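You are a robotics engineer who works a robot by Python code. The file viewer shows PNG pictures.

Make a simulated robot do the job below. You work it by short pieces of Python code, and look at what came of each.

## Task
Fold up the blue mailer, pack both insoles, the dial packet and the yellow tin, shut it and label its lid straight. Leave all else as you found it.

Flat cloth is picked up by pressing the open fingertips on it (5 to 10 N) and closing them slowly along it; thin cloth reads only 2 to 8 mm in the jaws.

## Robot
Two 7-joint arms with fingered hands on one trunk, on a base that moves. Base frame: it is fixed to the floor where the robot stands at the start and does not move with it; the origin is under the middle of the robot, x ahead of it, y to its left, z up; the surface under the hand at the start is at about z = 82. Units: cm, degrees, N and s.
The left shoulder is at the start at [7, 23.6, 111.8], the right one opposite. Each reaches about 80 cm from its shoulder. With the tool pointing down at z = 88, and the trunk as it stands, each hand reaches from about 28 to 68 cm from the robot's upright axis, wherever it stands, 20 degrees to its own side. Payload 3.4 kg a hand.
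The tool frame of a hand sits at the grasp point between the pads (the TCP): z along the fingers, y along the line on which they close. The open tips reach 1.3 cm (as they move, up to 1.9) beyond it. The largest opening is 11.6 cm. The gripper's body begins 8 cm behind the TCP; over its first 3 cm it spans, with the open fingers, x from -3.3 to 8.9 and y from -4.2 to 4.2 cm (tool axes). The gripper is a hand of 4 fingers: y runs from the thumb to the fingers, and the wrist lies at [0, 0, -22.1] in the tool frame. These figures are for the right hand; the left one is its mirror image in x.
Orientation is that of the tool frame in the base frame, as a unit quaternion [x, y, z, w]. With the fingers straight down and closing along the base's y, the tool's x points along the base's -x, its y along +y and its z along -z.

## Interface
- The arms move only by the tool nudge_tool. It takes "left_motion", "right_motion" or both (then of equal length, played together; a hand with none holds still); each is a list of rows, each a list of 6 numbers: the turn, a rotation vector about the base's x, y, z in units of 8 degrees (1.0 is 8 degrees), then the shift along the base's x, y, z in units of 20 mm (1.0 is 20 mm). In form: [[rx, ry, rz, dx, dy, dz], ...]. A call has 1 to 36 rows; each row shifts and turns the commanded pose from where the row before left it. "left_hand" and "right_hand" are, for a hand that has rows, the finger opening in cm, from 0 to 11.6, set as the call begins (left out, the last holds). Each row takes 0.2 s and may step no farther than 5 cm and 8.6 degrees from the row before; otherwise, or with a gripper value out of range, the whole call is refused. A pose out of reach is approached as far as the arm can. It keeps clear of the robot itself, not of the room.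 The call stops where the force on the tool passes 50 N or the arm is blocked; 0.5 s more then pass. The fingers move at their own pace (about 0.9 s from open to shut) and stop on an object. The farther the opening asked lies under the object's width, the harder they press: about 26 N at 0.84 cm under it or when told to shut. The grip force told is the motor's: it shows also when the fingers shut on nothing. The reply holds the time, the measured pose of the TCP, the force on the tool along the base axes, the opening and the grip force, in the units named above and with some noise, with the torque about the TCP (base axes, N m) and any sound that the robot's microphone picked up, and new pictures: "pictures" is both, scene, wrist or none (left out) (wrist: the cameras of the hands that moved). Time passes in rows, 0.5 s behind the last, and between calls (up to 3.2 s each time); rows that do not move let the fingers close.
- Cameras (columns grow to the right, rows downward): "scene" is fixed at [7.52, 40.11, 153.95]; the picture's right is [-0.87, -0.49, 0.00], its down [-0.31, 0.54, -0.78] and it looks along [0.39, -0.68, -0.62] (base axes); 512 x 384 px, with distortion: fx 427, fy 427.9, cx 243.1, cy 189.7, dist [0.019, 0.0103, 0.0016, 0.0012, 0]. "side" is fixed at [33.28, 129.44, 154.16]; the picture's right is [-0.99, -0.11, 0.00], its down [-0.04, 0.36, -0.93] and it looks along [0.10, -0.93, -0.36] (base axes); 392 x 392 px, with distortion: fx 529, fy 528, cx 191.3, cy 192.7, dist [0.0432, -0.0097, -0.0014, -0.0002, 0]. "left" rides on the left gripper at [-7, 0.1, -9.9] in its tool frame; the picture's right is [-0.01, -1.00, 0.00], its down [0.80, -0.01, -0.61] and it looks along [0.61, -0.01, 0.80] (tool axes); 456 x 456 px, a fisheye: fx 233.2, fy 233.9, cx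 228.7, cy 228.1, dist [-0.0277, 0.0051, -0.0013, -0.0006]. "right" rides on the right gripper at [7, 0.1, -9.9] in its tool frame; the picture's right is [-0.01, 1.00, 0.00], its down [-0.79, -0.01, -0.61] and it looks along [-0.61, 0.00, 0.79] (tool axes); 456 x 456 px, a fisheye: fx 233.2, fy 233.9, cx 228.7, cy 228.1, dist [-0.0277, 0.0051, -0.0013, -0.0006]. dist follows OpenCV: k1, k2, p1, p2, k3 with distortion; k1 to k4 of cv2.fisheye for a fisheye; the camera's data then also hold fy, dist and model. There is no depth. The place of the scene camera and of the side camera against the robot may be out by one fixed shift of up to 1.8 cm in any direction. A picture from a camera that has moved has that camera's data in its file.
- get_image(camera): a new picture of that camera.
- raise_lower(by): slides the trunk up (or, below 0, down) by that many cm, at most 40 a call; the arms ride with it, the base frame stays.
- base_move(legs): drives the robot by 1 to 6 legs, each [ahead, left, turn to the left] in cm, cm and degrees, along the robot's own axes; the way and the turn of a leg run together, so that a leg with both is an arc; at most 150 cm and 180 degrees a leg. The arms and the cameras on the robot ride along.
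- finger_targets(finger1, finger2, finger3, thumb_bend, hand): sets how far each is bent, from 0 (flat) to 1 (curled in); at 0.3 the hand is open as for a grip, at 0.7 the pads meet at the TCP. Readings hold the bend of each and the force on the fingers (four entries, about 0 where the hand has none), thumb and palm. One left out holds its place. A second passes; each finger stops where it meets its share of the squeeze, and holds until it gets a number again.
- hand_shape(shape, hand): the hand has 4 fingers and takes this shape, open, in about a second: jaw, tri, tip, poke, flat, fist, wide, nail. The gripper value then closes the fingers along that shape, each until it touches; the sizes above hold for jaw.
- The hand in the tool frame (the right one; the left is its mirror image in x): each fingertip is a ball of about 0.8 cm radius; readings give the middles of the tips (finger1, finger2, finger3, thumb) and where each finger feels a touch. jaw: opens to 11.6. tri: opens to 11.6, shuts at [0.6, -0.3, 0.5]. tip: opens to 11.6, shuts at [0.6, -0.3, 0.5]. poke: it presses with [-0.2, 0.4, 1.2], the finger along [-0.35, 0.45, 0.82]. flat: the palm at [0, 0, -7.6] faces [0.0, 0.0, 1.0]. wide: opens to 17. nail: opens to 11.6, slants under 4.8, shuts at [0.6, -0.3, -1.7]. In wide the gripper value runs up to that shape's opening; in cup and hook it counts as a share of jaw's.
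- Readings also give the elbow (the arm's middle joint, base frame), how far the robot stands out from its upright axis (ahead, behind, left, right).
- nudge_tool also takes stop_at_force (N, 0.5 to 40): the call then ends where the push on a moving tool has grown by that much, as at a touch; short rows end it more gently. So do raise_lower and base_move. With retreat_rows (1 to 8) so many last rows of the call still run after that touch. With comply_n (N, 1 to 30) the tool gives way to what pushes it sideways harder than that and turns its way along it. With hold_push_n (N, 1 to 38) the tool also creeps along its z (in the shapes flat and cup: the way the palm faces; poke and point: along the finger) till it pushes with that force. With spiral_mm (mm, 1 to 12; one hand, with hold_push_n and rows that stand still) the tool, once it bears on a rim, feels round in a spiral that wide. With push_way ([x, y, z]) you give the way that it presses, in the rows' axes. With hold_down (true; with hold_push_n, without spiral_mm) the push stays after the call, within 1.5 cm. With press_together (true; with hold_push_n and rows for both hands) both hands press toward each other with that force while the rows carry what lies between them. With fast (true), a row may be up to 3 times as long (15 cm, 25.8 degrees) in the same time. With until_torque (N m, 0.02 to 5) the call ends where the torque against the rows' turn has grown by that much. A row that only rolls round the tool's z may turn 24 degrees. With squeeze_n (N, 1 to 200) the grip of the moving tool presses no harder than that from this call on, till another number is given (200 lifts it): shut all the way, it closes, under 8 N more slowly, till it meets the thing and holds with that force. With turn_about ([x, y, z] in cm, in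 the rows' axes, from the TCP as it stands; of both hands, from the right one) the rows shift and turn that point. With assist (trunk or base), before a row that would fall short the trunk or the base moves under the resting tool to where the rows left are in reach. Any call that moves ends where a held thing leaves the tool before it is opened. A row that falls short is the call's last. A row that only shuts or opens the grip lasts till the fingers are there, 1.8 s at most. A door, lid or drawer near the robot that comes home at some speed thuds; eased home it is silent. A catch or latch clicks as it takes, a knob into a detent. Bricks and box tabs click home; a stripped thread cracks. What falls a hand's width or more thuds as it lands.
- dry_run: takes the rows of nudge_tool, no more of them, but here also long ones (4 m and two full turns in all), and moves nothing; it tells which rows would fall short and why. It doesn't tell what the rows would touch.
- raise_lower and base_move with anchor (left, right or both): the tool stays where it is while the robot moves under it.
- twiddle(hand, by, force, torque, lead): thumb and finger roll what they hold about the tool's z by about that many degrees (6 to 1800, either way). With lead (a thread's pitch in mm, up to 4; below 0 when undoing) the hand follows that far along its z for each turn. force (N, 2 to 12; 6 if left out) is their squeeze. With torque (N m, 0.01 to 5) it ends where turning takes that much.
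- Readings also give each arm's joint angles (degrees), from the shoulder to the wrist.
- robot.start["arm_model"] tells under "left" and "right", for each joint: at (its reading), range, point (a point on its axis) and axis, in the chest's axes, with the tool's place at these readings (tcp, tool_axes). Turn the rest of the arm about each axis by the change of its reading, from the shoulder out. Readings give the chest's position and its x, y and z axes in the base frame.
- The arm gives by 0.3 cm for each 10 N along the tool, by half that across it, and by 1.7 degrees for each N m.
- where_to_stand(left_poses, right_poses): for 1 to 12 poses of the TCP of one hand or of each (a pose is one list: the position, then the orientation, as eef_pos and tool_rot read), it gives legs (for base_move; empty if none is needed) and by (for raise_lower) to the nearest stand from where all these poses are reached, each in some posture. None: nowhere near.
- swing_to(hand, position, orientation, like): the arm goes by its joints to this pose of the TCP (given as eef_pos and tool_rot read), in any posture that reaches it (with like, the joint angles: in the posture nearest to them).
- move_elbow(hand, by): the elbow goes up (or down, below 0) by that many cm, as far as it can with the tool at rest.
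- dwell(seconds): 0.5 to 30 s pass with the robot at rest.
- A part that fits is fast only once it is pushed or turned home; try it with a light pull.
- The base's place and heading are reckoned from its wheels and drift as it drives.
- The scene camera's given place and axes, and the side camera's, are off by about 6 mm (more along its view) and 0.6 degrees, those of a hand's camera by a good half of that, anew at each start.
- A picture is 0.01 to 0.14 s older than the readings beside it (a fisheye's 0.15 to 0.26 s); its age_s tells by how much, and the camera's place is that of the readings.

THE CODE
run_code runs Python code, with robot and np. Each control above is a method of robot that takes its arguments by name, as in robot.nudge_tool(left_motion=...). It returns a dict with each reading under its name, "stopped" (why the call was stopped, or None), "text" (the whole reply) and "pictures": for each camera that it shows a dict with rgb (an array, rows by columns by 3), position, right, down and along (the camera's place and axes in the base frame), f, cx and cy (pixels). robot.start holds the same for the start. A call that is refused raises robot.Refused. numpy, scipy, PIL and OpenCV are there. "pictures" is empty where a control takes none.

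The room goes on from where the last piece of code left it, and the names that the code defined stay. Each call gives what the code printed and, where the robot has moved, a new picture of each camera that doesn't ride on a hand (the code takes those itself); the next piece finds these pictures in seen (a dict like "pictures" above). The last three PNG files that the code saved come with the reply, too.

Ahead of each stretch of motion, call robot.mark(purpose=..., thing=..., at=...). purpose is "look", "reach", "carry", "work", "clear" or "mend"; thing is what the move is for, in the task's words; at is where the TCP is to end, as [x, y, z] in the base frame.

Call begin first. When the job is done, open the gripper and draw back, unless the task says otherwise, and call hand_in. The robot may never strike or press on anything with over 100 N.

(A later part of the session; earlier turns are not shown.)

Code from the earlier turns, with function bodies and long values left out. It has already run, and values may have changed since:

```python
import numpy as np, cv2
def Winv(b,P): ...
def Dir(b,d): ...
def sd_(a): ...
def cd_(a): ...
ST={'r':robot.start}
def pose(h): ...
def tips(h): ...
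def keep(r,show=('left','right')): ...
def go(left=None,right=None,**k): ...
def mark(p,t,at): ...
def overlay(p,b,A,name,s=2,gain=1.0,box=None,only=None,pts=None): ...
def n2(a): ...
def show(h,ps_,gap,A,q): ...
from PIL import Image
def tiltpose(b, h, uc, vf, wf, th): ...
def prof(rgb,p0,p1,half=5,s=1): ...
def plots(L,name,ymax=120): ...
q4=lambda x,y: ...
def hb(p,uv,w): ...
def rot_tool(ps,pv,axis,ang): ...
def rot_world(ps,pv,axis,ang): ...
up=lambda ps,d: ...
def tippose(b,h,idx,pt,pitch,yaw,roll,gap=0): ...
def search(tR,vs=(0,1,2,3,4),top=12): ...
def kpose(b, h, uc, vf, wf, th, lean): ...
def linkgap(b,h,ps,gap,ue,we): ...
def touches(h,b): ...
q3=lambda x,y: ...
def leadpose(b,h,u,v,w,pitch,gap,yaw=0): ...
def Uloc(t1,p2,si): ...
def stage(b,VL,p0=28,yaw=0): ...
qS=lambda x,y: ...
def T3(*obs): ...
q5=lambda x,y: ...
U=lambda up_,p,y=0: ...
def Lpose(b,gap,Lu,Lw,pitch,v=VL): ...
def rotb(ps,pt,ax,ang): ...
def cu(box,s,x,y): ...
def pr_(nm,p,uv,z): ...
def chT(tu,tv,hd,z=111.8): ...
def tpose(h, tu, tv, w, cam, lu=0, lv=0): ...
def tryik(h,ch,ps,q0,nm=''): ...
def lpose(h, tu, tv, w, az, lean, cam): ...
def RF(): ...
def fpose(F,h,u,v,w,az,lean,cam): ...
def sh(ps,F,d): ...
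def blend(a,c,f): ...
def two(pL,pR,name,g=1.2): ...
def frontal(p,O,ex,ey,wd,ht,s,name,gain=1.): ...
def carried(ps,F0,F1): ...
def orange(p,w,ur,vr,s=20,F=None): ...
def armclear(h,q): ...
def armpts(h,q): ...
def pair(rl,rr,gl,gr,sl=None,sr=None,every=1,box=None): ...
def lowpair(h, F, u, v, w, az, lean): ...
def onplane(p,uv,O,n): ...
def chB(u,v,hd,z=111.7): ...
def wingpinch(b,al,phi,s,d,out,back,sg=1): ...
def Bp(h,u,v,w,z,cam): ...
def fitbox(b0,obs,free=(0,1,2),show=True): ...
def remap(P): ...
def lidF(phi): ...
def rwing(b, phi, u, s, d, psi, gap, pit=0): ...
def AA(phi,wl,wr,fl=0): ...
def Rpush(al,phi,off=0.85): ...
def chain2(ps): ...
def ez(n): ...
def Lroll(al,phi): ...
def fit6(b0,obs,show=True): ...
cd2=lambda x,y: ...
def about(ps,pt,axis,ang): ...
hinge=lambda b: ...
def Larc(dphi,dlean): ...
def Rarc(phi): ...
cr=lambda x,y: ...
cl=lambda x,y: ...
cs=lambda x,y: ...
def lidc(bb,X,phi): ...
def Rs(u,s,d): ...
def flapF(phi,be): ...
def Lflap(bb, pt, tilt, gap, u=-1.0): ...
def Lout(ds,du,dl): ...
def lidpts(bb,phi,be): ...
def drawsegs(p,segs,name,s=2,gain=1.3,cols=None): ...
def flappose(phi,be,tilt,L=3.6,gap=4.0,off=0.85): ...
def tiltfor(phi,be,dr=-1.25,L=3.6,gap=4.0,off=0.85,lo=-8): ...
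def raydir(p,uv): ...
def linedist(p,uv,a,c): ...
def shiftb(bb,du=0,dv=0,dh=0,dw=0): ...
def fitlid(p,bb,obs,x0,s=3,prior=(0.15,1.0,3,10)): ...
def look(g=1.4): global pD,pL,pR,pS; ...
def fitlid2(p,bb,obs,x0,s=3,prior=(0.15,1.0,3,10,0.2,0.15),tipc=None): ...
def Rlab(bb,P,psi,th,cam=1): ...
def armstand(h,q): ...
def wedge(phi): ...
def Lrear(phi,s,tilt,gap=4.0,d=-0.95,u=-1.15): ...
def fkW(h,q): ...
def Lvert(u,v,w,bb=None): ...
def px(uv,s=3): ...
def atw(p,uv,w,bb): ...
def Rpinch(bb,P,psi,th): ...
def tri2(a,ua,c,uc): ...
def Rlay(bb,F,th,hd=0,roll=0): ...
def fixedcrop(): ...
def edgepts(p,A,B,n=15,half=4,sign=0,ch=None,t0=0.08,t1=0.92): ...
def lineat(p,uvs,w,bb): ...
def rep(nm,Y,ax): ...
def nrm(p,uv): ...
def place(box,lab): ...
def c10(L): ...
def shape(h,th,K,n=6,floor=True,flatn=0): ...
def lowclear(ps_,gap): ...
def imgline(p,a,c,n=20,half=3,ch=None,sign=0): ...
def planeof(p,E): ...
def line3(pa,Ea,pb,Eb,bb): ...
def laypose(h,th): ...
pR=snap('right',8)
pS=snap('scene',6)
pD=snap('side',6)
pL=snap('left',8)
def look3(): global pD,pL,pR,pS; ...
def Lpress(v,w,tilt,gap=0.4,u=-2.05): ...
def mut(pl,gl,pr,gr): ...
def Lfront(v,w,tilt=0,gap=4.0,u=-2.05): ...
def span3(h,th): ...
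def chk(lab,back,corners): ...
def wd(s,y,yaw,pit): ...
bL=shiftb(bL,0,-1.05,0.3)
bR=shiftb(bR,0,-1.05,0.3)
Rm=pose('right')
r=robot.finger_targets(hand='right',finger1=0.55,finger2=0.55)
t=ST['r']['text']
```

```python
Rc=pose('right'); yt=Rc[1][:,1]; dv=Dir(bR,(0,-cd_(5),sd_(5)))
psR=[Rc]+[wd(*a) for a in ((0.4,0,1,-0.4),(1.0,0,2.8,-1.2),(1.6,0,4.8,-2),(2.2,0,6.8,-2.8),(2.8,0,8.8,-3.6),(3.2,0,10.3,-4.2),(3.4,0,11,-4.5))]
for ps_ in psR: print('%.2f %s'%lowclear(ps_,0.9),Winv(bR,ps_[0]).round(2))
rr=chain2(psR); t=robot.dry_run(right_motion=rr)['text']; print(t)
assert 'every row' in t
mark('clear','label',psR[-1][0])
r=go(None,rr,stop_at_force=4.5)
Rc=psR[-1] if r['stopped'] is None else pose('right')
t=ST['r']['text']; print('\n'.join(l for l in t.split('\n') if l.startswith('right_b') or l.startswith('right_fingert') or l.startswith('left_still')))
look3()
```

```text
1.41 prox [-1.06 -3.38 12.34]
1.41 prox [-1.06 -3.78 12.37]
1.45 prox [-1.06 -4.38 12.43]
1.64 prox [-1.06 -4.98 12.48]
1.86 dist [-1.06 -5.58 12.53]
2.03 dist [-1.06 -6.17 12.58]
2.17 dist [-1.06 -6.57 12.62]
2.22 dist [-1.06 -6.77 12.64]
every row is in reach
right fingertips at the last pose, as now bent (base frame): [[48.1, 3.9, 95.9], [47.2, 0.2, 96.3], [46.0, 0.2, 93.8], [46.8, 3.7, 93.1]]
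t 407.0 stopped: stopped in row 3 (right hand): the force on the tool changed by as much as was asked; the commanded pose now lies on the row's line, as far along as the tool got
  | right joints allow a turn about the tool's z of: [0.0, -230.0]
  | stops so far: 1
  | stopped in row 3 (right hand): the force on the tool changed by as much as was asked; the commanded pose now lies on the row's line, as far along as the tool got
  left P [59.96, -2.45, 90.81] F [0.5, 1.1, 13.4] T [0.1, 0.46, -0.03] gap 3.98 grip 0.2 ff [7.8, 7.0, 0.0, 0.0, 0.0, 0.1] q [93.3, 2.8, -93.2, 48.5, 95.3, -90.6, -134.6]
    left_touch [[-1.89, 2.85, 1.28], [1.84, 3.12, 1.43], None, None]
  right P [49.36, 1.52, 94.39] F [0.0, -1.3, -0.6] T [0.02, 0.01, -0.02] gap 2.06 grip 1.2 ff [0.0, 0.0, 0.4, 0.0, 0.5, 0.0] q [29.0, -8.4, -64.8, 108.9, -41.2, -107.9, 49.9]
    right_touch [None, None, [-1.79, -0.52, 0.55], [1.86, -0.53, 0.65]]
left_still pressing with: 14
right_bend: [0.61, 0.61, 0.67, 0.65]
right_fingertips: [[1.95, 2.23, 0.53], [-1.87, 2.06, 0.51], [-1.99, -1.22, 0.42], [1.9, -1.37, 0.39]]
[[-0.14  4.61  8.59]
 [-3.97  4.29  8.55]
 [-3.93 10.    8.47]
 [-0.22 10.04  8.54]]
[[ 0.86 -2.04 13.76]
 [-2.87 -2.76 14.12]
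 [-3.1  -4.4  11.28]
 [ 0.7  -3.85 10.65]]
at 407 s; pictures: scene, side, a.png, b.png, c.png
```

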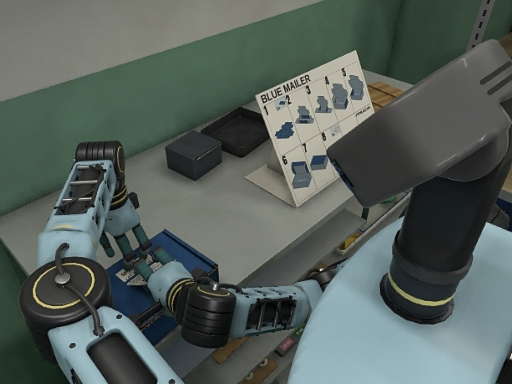

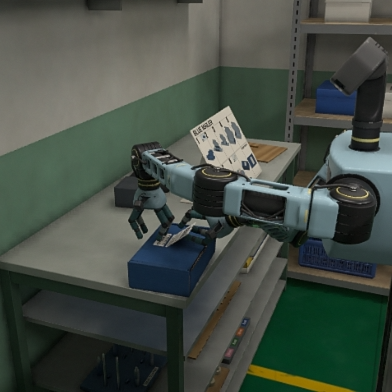

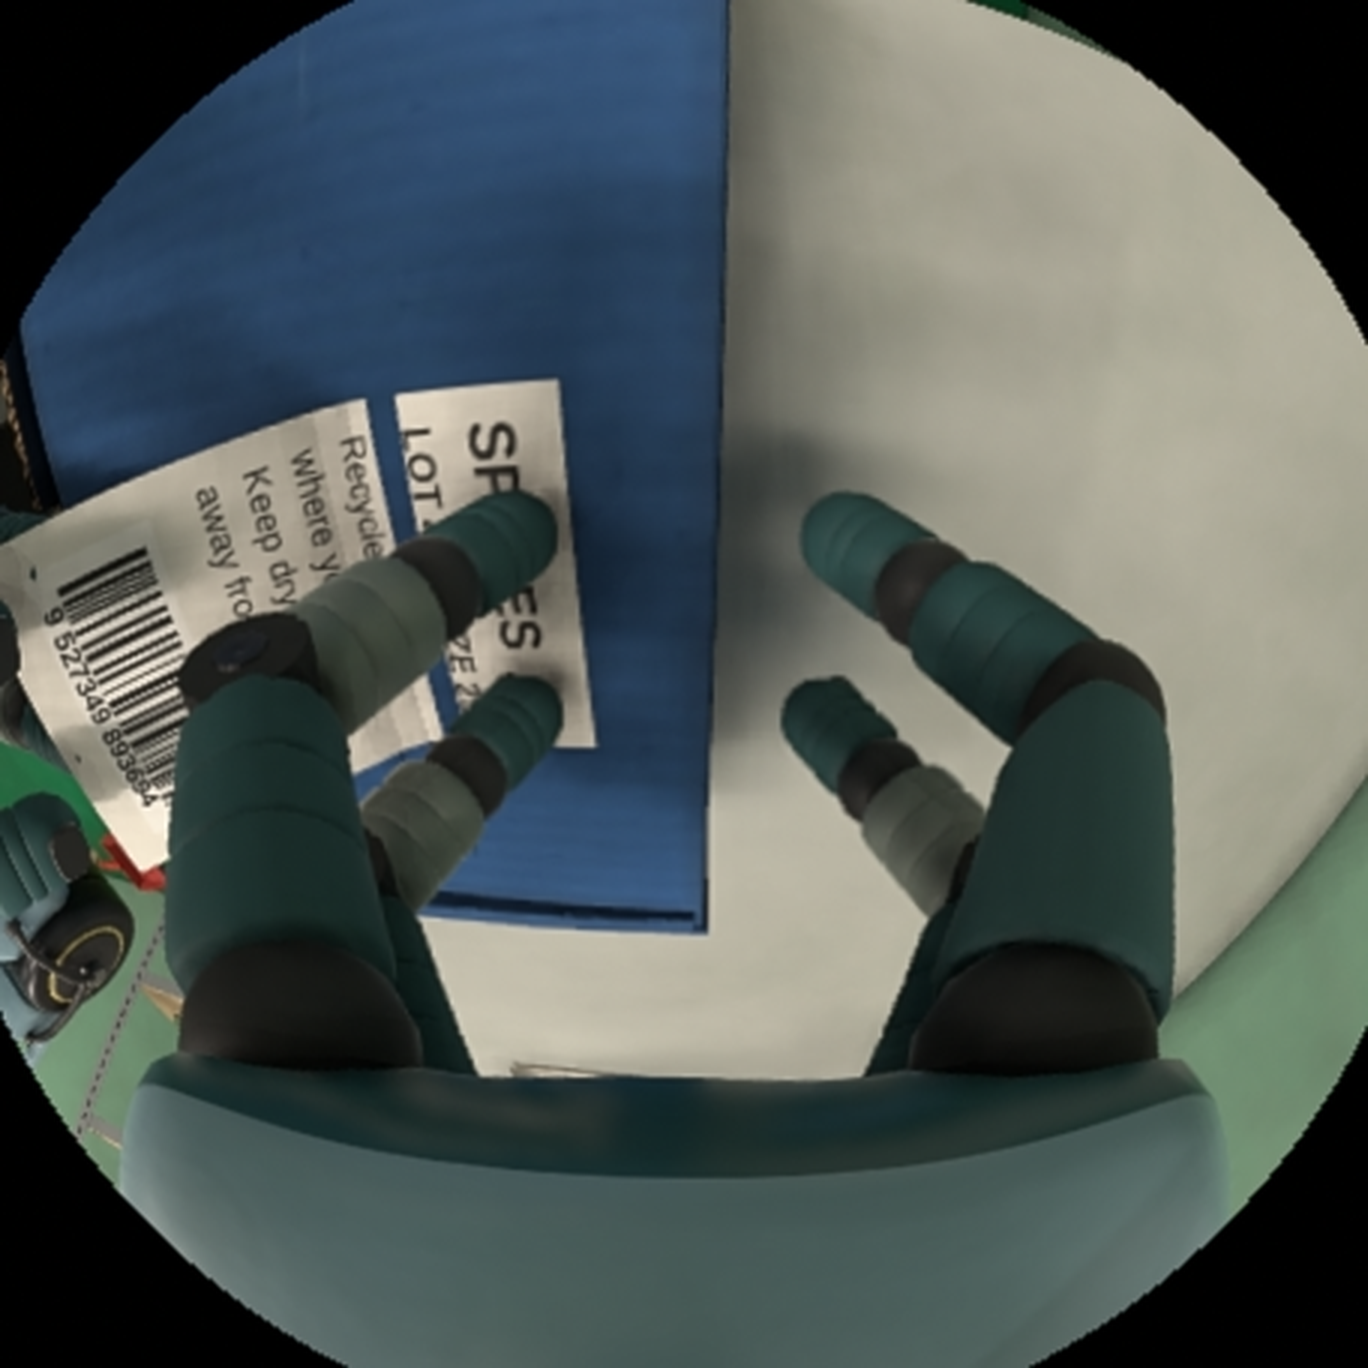

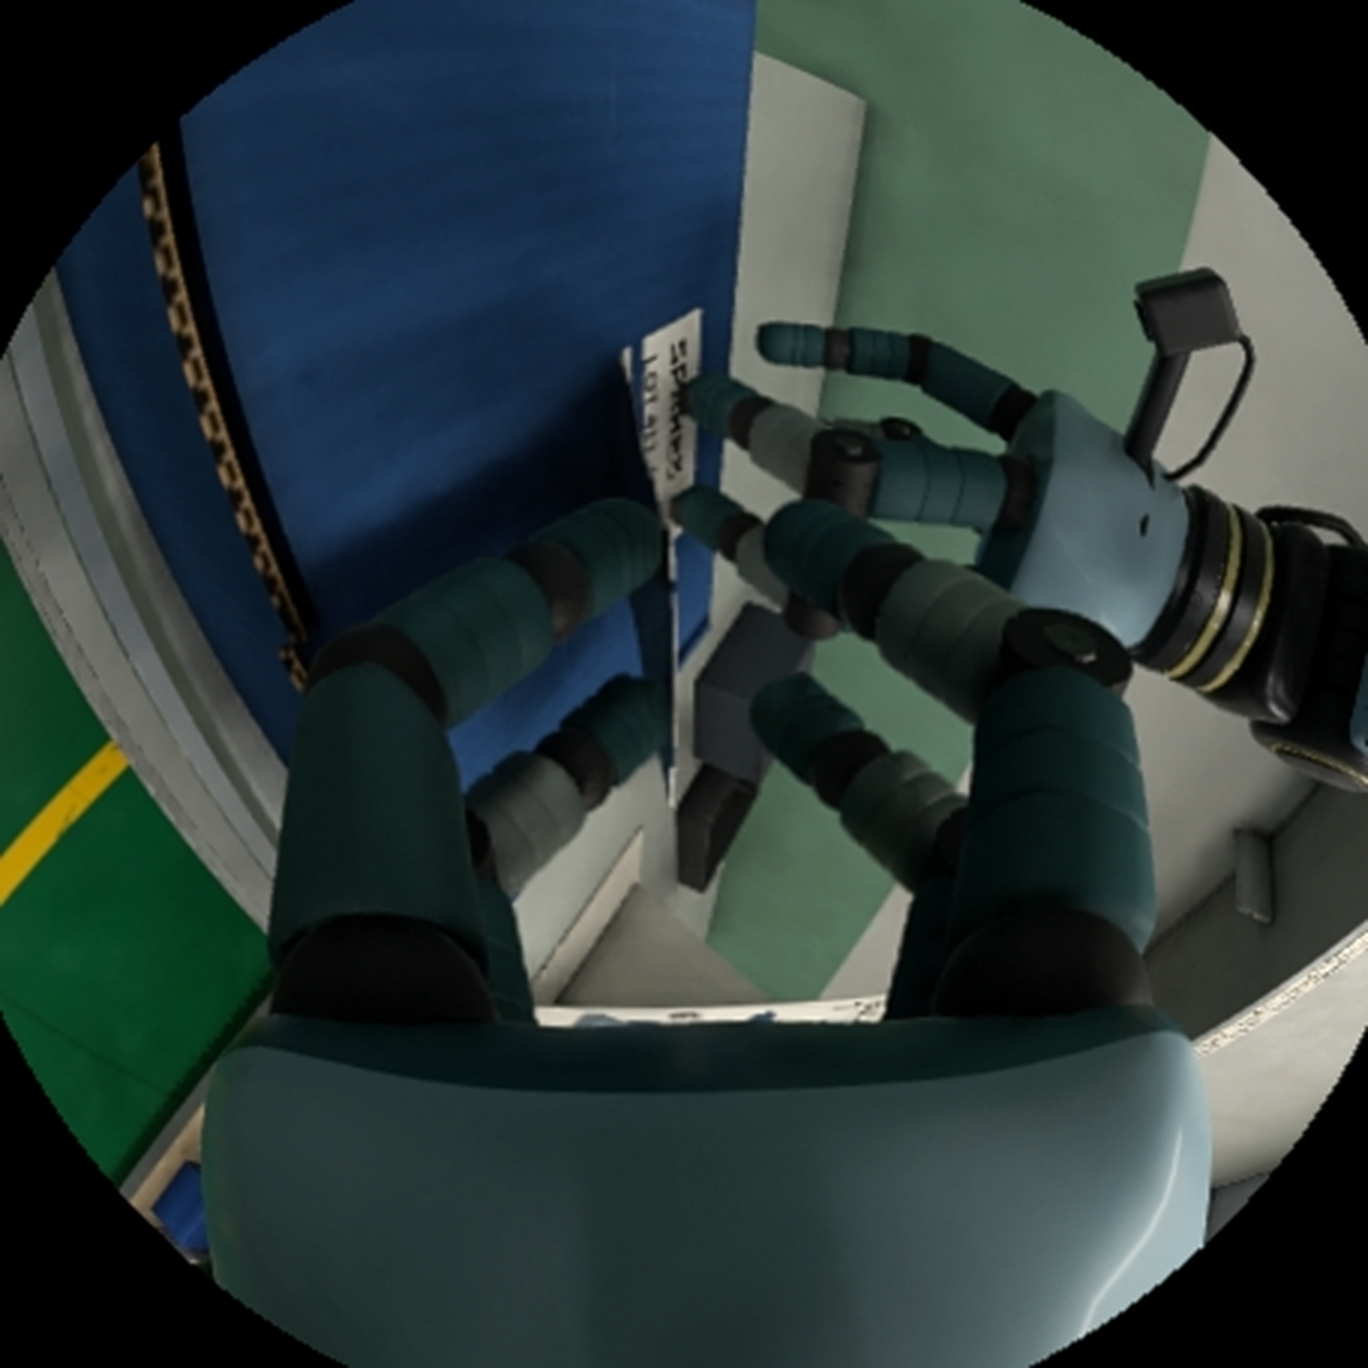

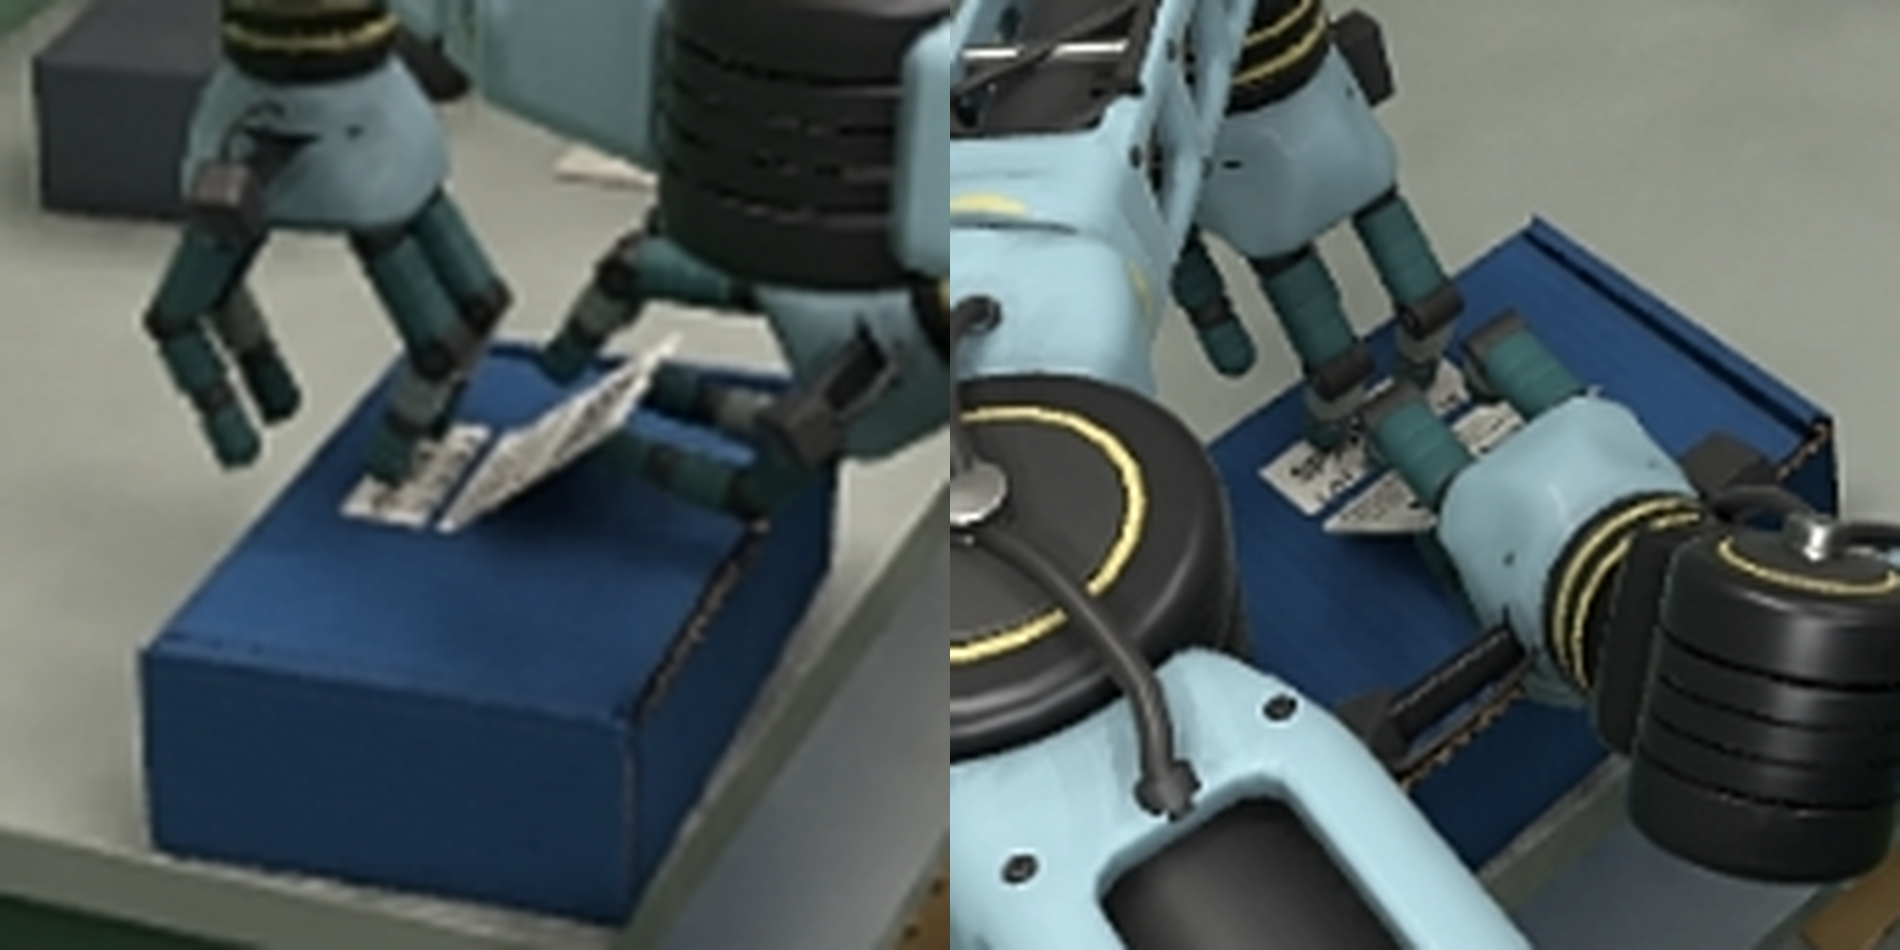

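```python
print(ST['r']['text'].split('\n')[0])
chk([((560,392),(578,570)),((578,570),(595,735))],[((729,20),(722,270)),((722,270),(715,550)),((715,550),(708,850))],[(558,379),(596,747)])
Rm=pose('right'); print('%.2f %s'%lowclear(Rm,1.2),'%.2f %s'%lowclear(Rm,4.0))
mark('mend','label',Rm[0])
r=robot.finger_targets(hand='right',thumb_bend=0.5); keep(r)
r=robot.dwell(seconds=0.6); keep(r)
t=ST['r']['text']; print('\n'.join(l for l in t.split('\n') if l.startswith('right_b') or l.startswith('right_fingert') or l.startswith('left_still')))
look3()
```

```text
clock: 407.0
label far at0 5.49 slope -0.99 deg rms 0.007 range -5.5..1.7
back at0 8.06 slope 0.04 deg rms 0.012 range -9.3..7.9
[[1.92, 5.46, 7.55], [-5.83, 5.59, 7.55]] angle -1.03 from back 2.53
1.22 prox 0.78 prox
t 408.4 stopped: None
  | stops so far: 1
  left P [59.99, -2.51, 90.89] F [-0.1, 0.6, 12.7] T [0.08, 0.41, -0.03] gap 4.04 grip 0.0 ff [6.7, 7.0, 0.1, 0.0, 0.1, 0.0] q [93.2, 2.9, -93.1, 48.4, 95.3, -90.5, -134.9]
    left_mean force [1.01, 0.46, 14.42]
    left_touch [[-1.86, 3.04, 1.37], [1.67, 3.27, 1.34], None, None]
  right P [49.35, 1.52, 94.38] F [-0.1, -0.7, 0.0] T [-0.03, -0.01, 0.01] gap 4.91 grip 0.2 ff [0.1, 0.1, 0.5, 0.0, 0.0, 0.0] q [28.9, -8.0, -64.8, 109.3, -40.8, -107.5, 49.6]
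    right_mean force [-0.46, -1.09, 0.2]
    right_touch [None, None, [-1.84, -0.46, 0.58], None]
t 409.1 stopped: None
  | stops so far: 1
  left P [59.99, -2.51, 90.87] F [0.5, 0.5, 14.0] T [0.13, 0.38, -0.06] gap 4.09 grip 0.0 ff [7.0, 6.4, 0.0, 0.1, 0.0, 0.1] q [93.2, 2.8, -93.2, 48.4, 95.3, -90.5, -134.8]
    left_mean force [0.9, 0.01, 13.66]
    left_touch [[-1.98, 3.02, 1.29], [1.67, 3.16, 1.46], None, None]
  right P [49.36, 1.52, 94.38] F [-0.3, -1.7, -0.6] T [-0.02, -0.01, -0.01] gap 4.96 grip 0.4 ff [0.0, 0.0, 0.4, 0.1, 0.1, 0.0] q [28.9, -8.0, -64.8, 109.3, -40.9, -107.5, 49.6]
    right_mean force [-0.23, -1.23, -0.18]
    right_touch [None, None, [-1.82, -0.45, 0.62], None]
left_still pressing with: 14
right_bend: [0.55, 0.55, 0.68, 0.52]
right_fingertips: [[1.85, 3.01, 0.45], [-1.9, 3.03, 0.5], [-1.99, -1.22, 0.42], [1.85, -3.41, 0.54]]
[[-0.21  4.42  8.67]
 [-4.    4.33  8.62]
 [-4.   10.04  8.54]
 [-0.29 10.09  8.6 ]]
[[ 0.84 -1.78 14.49]
 [-2.84 -2.3  14.98]
 [-3.11 -4.37 11.28]
 [ 0.52 -4.71  8.78]]
at 409 s; pictures: scene, side, a.png, b.png, c.png
```

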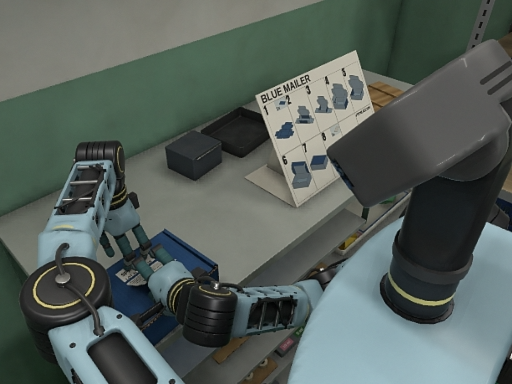

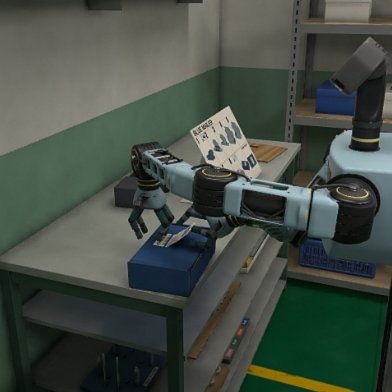

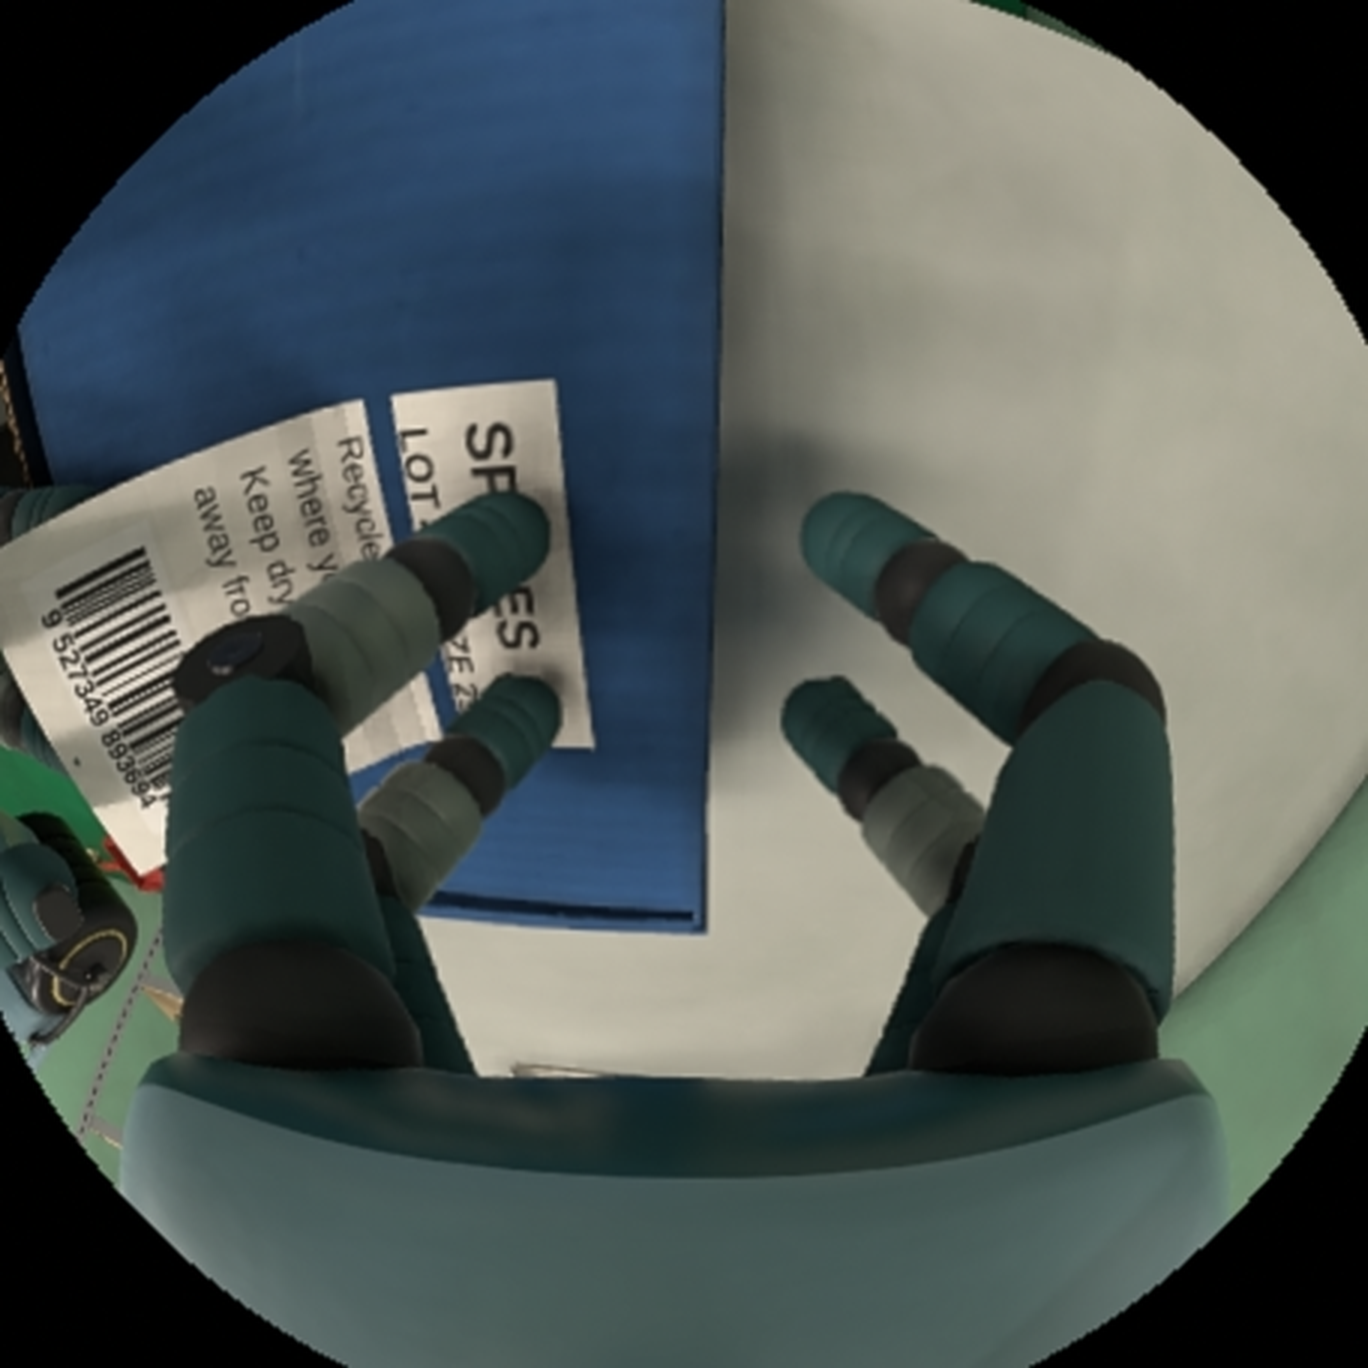

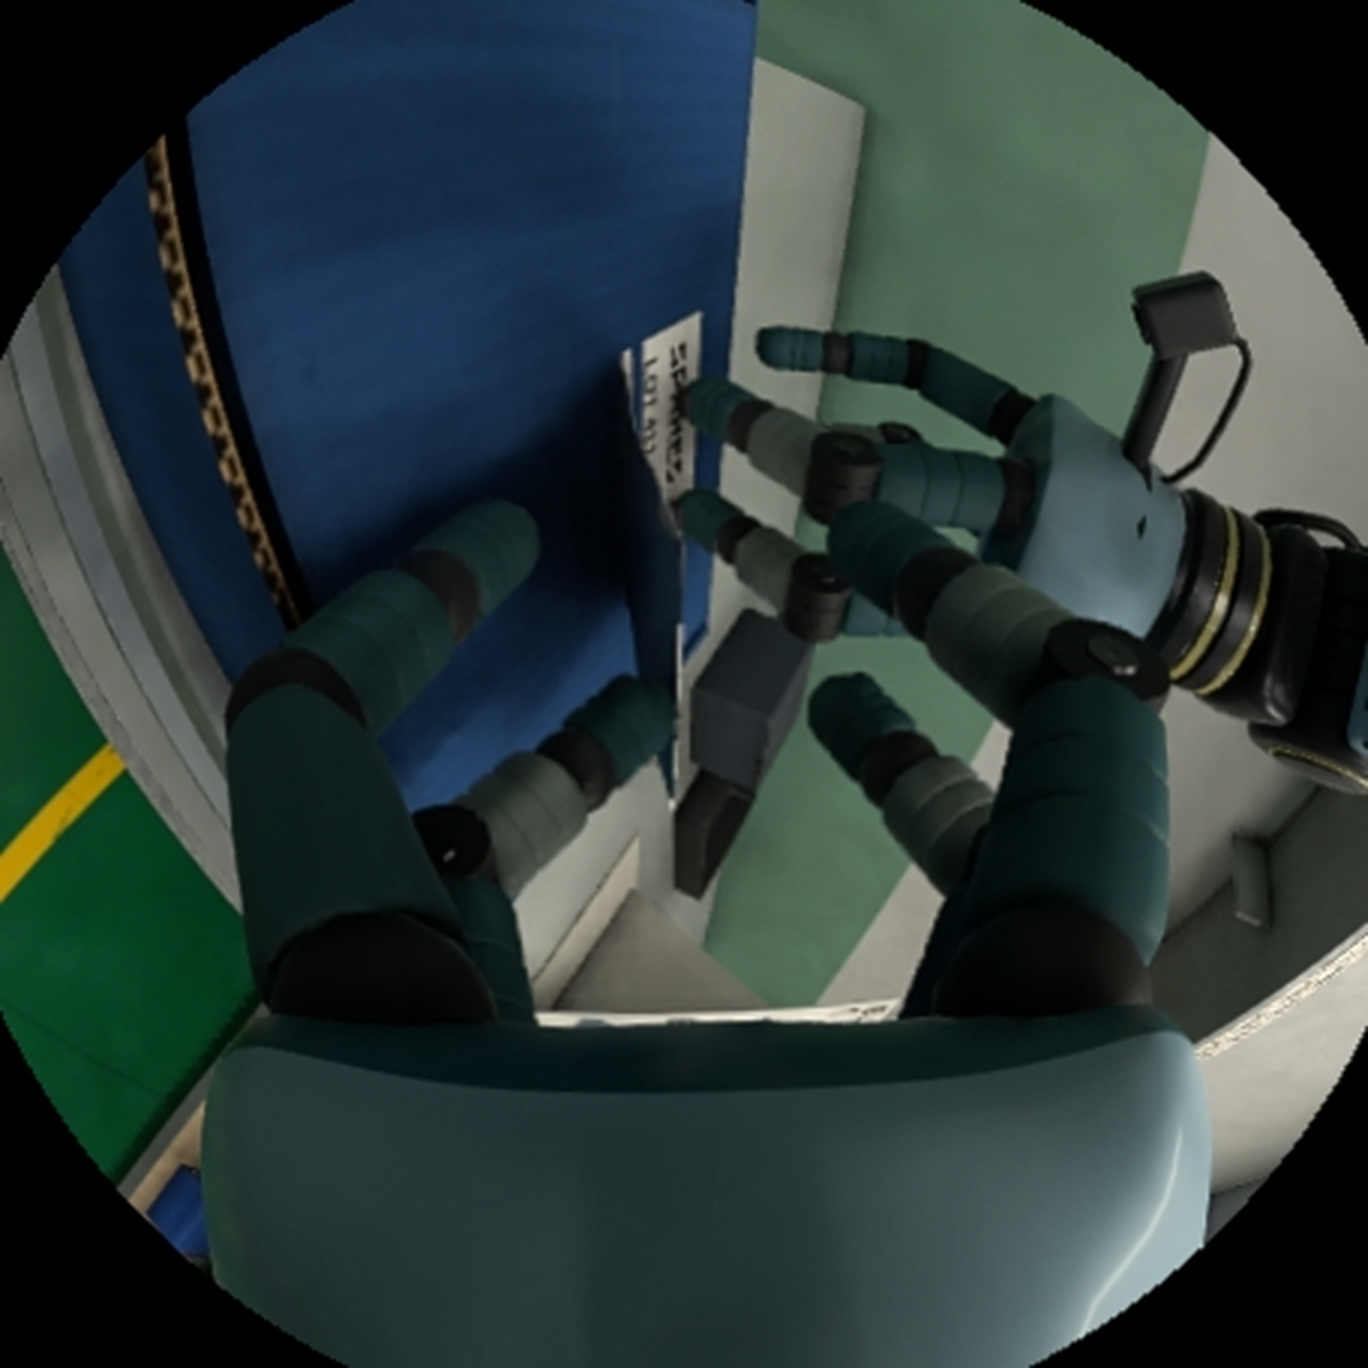

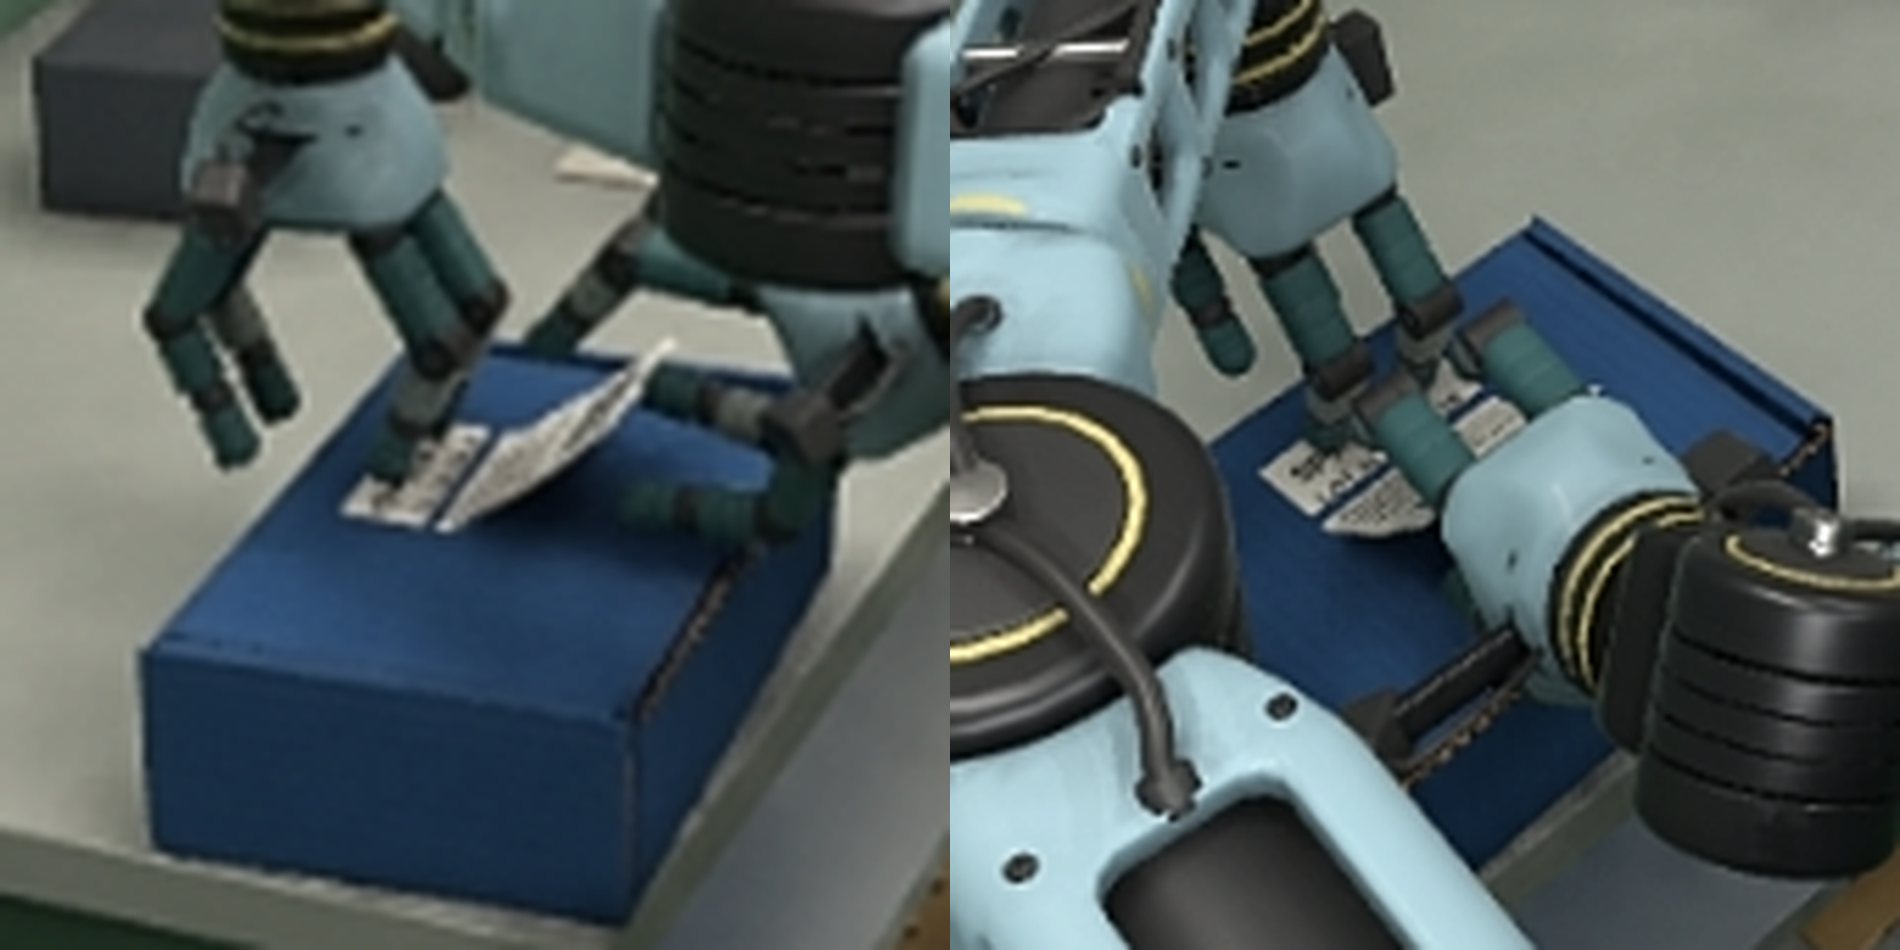

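```python
Rc=pose('right'); T0=tips('right'); piv=T0[2]; dv=Dir(bR,(0,-cd_(8),sd_(8)))
def wd2(s,yaw):
    p_=about(Rc,piv,(0,0,1.),yaw); return p_[0]+dv*s,p_[1]
psR=[Rc]+[wd2(*a) for a in ((0.05,4),(0.15,11),(0.35,18),(0.8,22),(1.35,24),(1.9,25),(2.5,25),(3.0,25),(3.3,25))]
for ps_ in psR:
    T=(T0-Rc[0])@Rc[1]@ps_[1].T+ps_[0]; print(Winv(bR,T[2:]).round(2).tolist(),'%.2f %s'%lowclear(ps_,5.2),mut(pose('left'),4,ps_,4.4)[0])
rr=chain2(psR); t=robot.dry_run(right_motion=rr)['text']; print(t)
assert 'every row' in t
mark('clear','label',psR[-1][0])
r=go(None,rr,stop_at_force=6)
Rc=psR[-1] if r['stopped'] is None else pose('right')
look3()
```

```text
[[-3.11, -4.37, 11.28], [0.52, -4.71, 8.78]] 0.51 tip 3.04
[[-3.11, -4.42, 11.28], [0.49, -5.01, 8.79]] 0.52 tip 3.38
[[-3.11, -4.52, 11.3], [0.39, -5.54, 8.8]] 0.53 tip 4.0
[[-3.11, -4.72, 11.33], [0.24, -6.16, 8.83]] 0.56 tip 4.2
[[-3.11, -5.17, 11.39], [0.14, -6.84, 8.89]] 0.62 tip 4.65
[[-3.11, -5.71, 11.47], [0.08, -7.49, 8.97]] 0.70 tip 5.19
[[-3.11, -6.26, 11.54], [0.04, -8.09, 9.04]] 0.77 tip 5.72
[[-3.11, -6.85, 11.63], [0.04, -8.69, 9.13]] 0.92 tip 6.3
[[-3.11, -7.35, 11.7], [0.04, -9.18, 9.2]] 1.17 tip 6.78
[[-3.11, -7.64, 11.74], [0.04, -9.48, 9.24]] 1.36 tip 7.07
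every row is in reach
right fingertips at the last pose, as now bent (base frame): [[46.8, 4.7, 97.1], [47.1, 1.0, 97.6], [45.1, 0.4, 93.9], [43.9, 3.8, 91.3]]
t 410.8 stopped: stopped in row 6 (right hand): the force on the tool changed by as much as was asked; the commanded pose now lies on the row's line, as far along as the tool got
  | right joints allow a turn about the tool's z of: [60.0, -310.0]
  | stops so far: 1
  | stopped in row 6 (right hand): the force on the tool changed by as much as was asked; the commanded pose now lies on the row's line, as far along as the tool got
  left P [59.95, -2.51, 90.9] F [0.2, -0.6, 14.0] T [0.15, 0.38, -0.07] gap 4.04 grip 0.1 ff [9.0, 4.7, 0.1, 0.0, 0.1, 0.1] q [93.3, 2.6, -93.2, 48.2, 95.3, -90.6, -134.9]
    left_touch [[-1.89, 3.18, 1.36], [1.74, 3.01, 1.41], None, None]
  right P [47.83, 1.76, 94.41] F [0.1, 0.2, 0.8] T [0.0, 0.02, -0.03] gap 5.1 grip 0.0 ff [0.0, 0.1, 0.0, 0.1, 0.0, 0.0] q [24.9, 5.5, -62.6, 126.4, -26.6, -94.3, 39.8]
[[-0.25  4.31  8.66]
 [-4.    4.55  8.67]
 [-4.   10.    8.56]
 [-0.29 10.05  8.64]]
[[ 1.36 -4.15 14.54]
 [-2.26 -3.3  15.  ]
 [-3.24 -5.12 11.29]
 [ 0.02 -6.87  8.6 ]]
at 411 s; pictures: scene, side, a.png, b.png, c.png
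```

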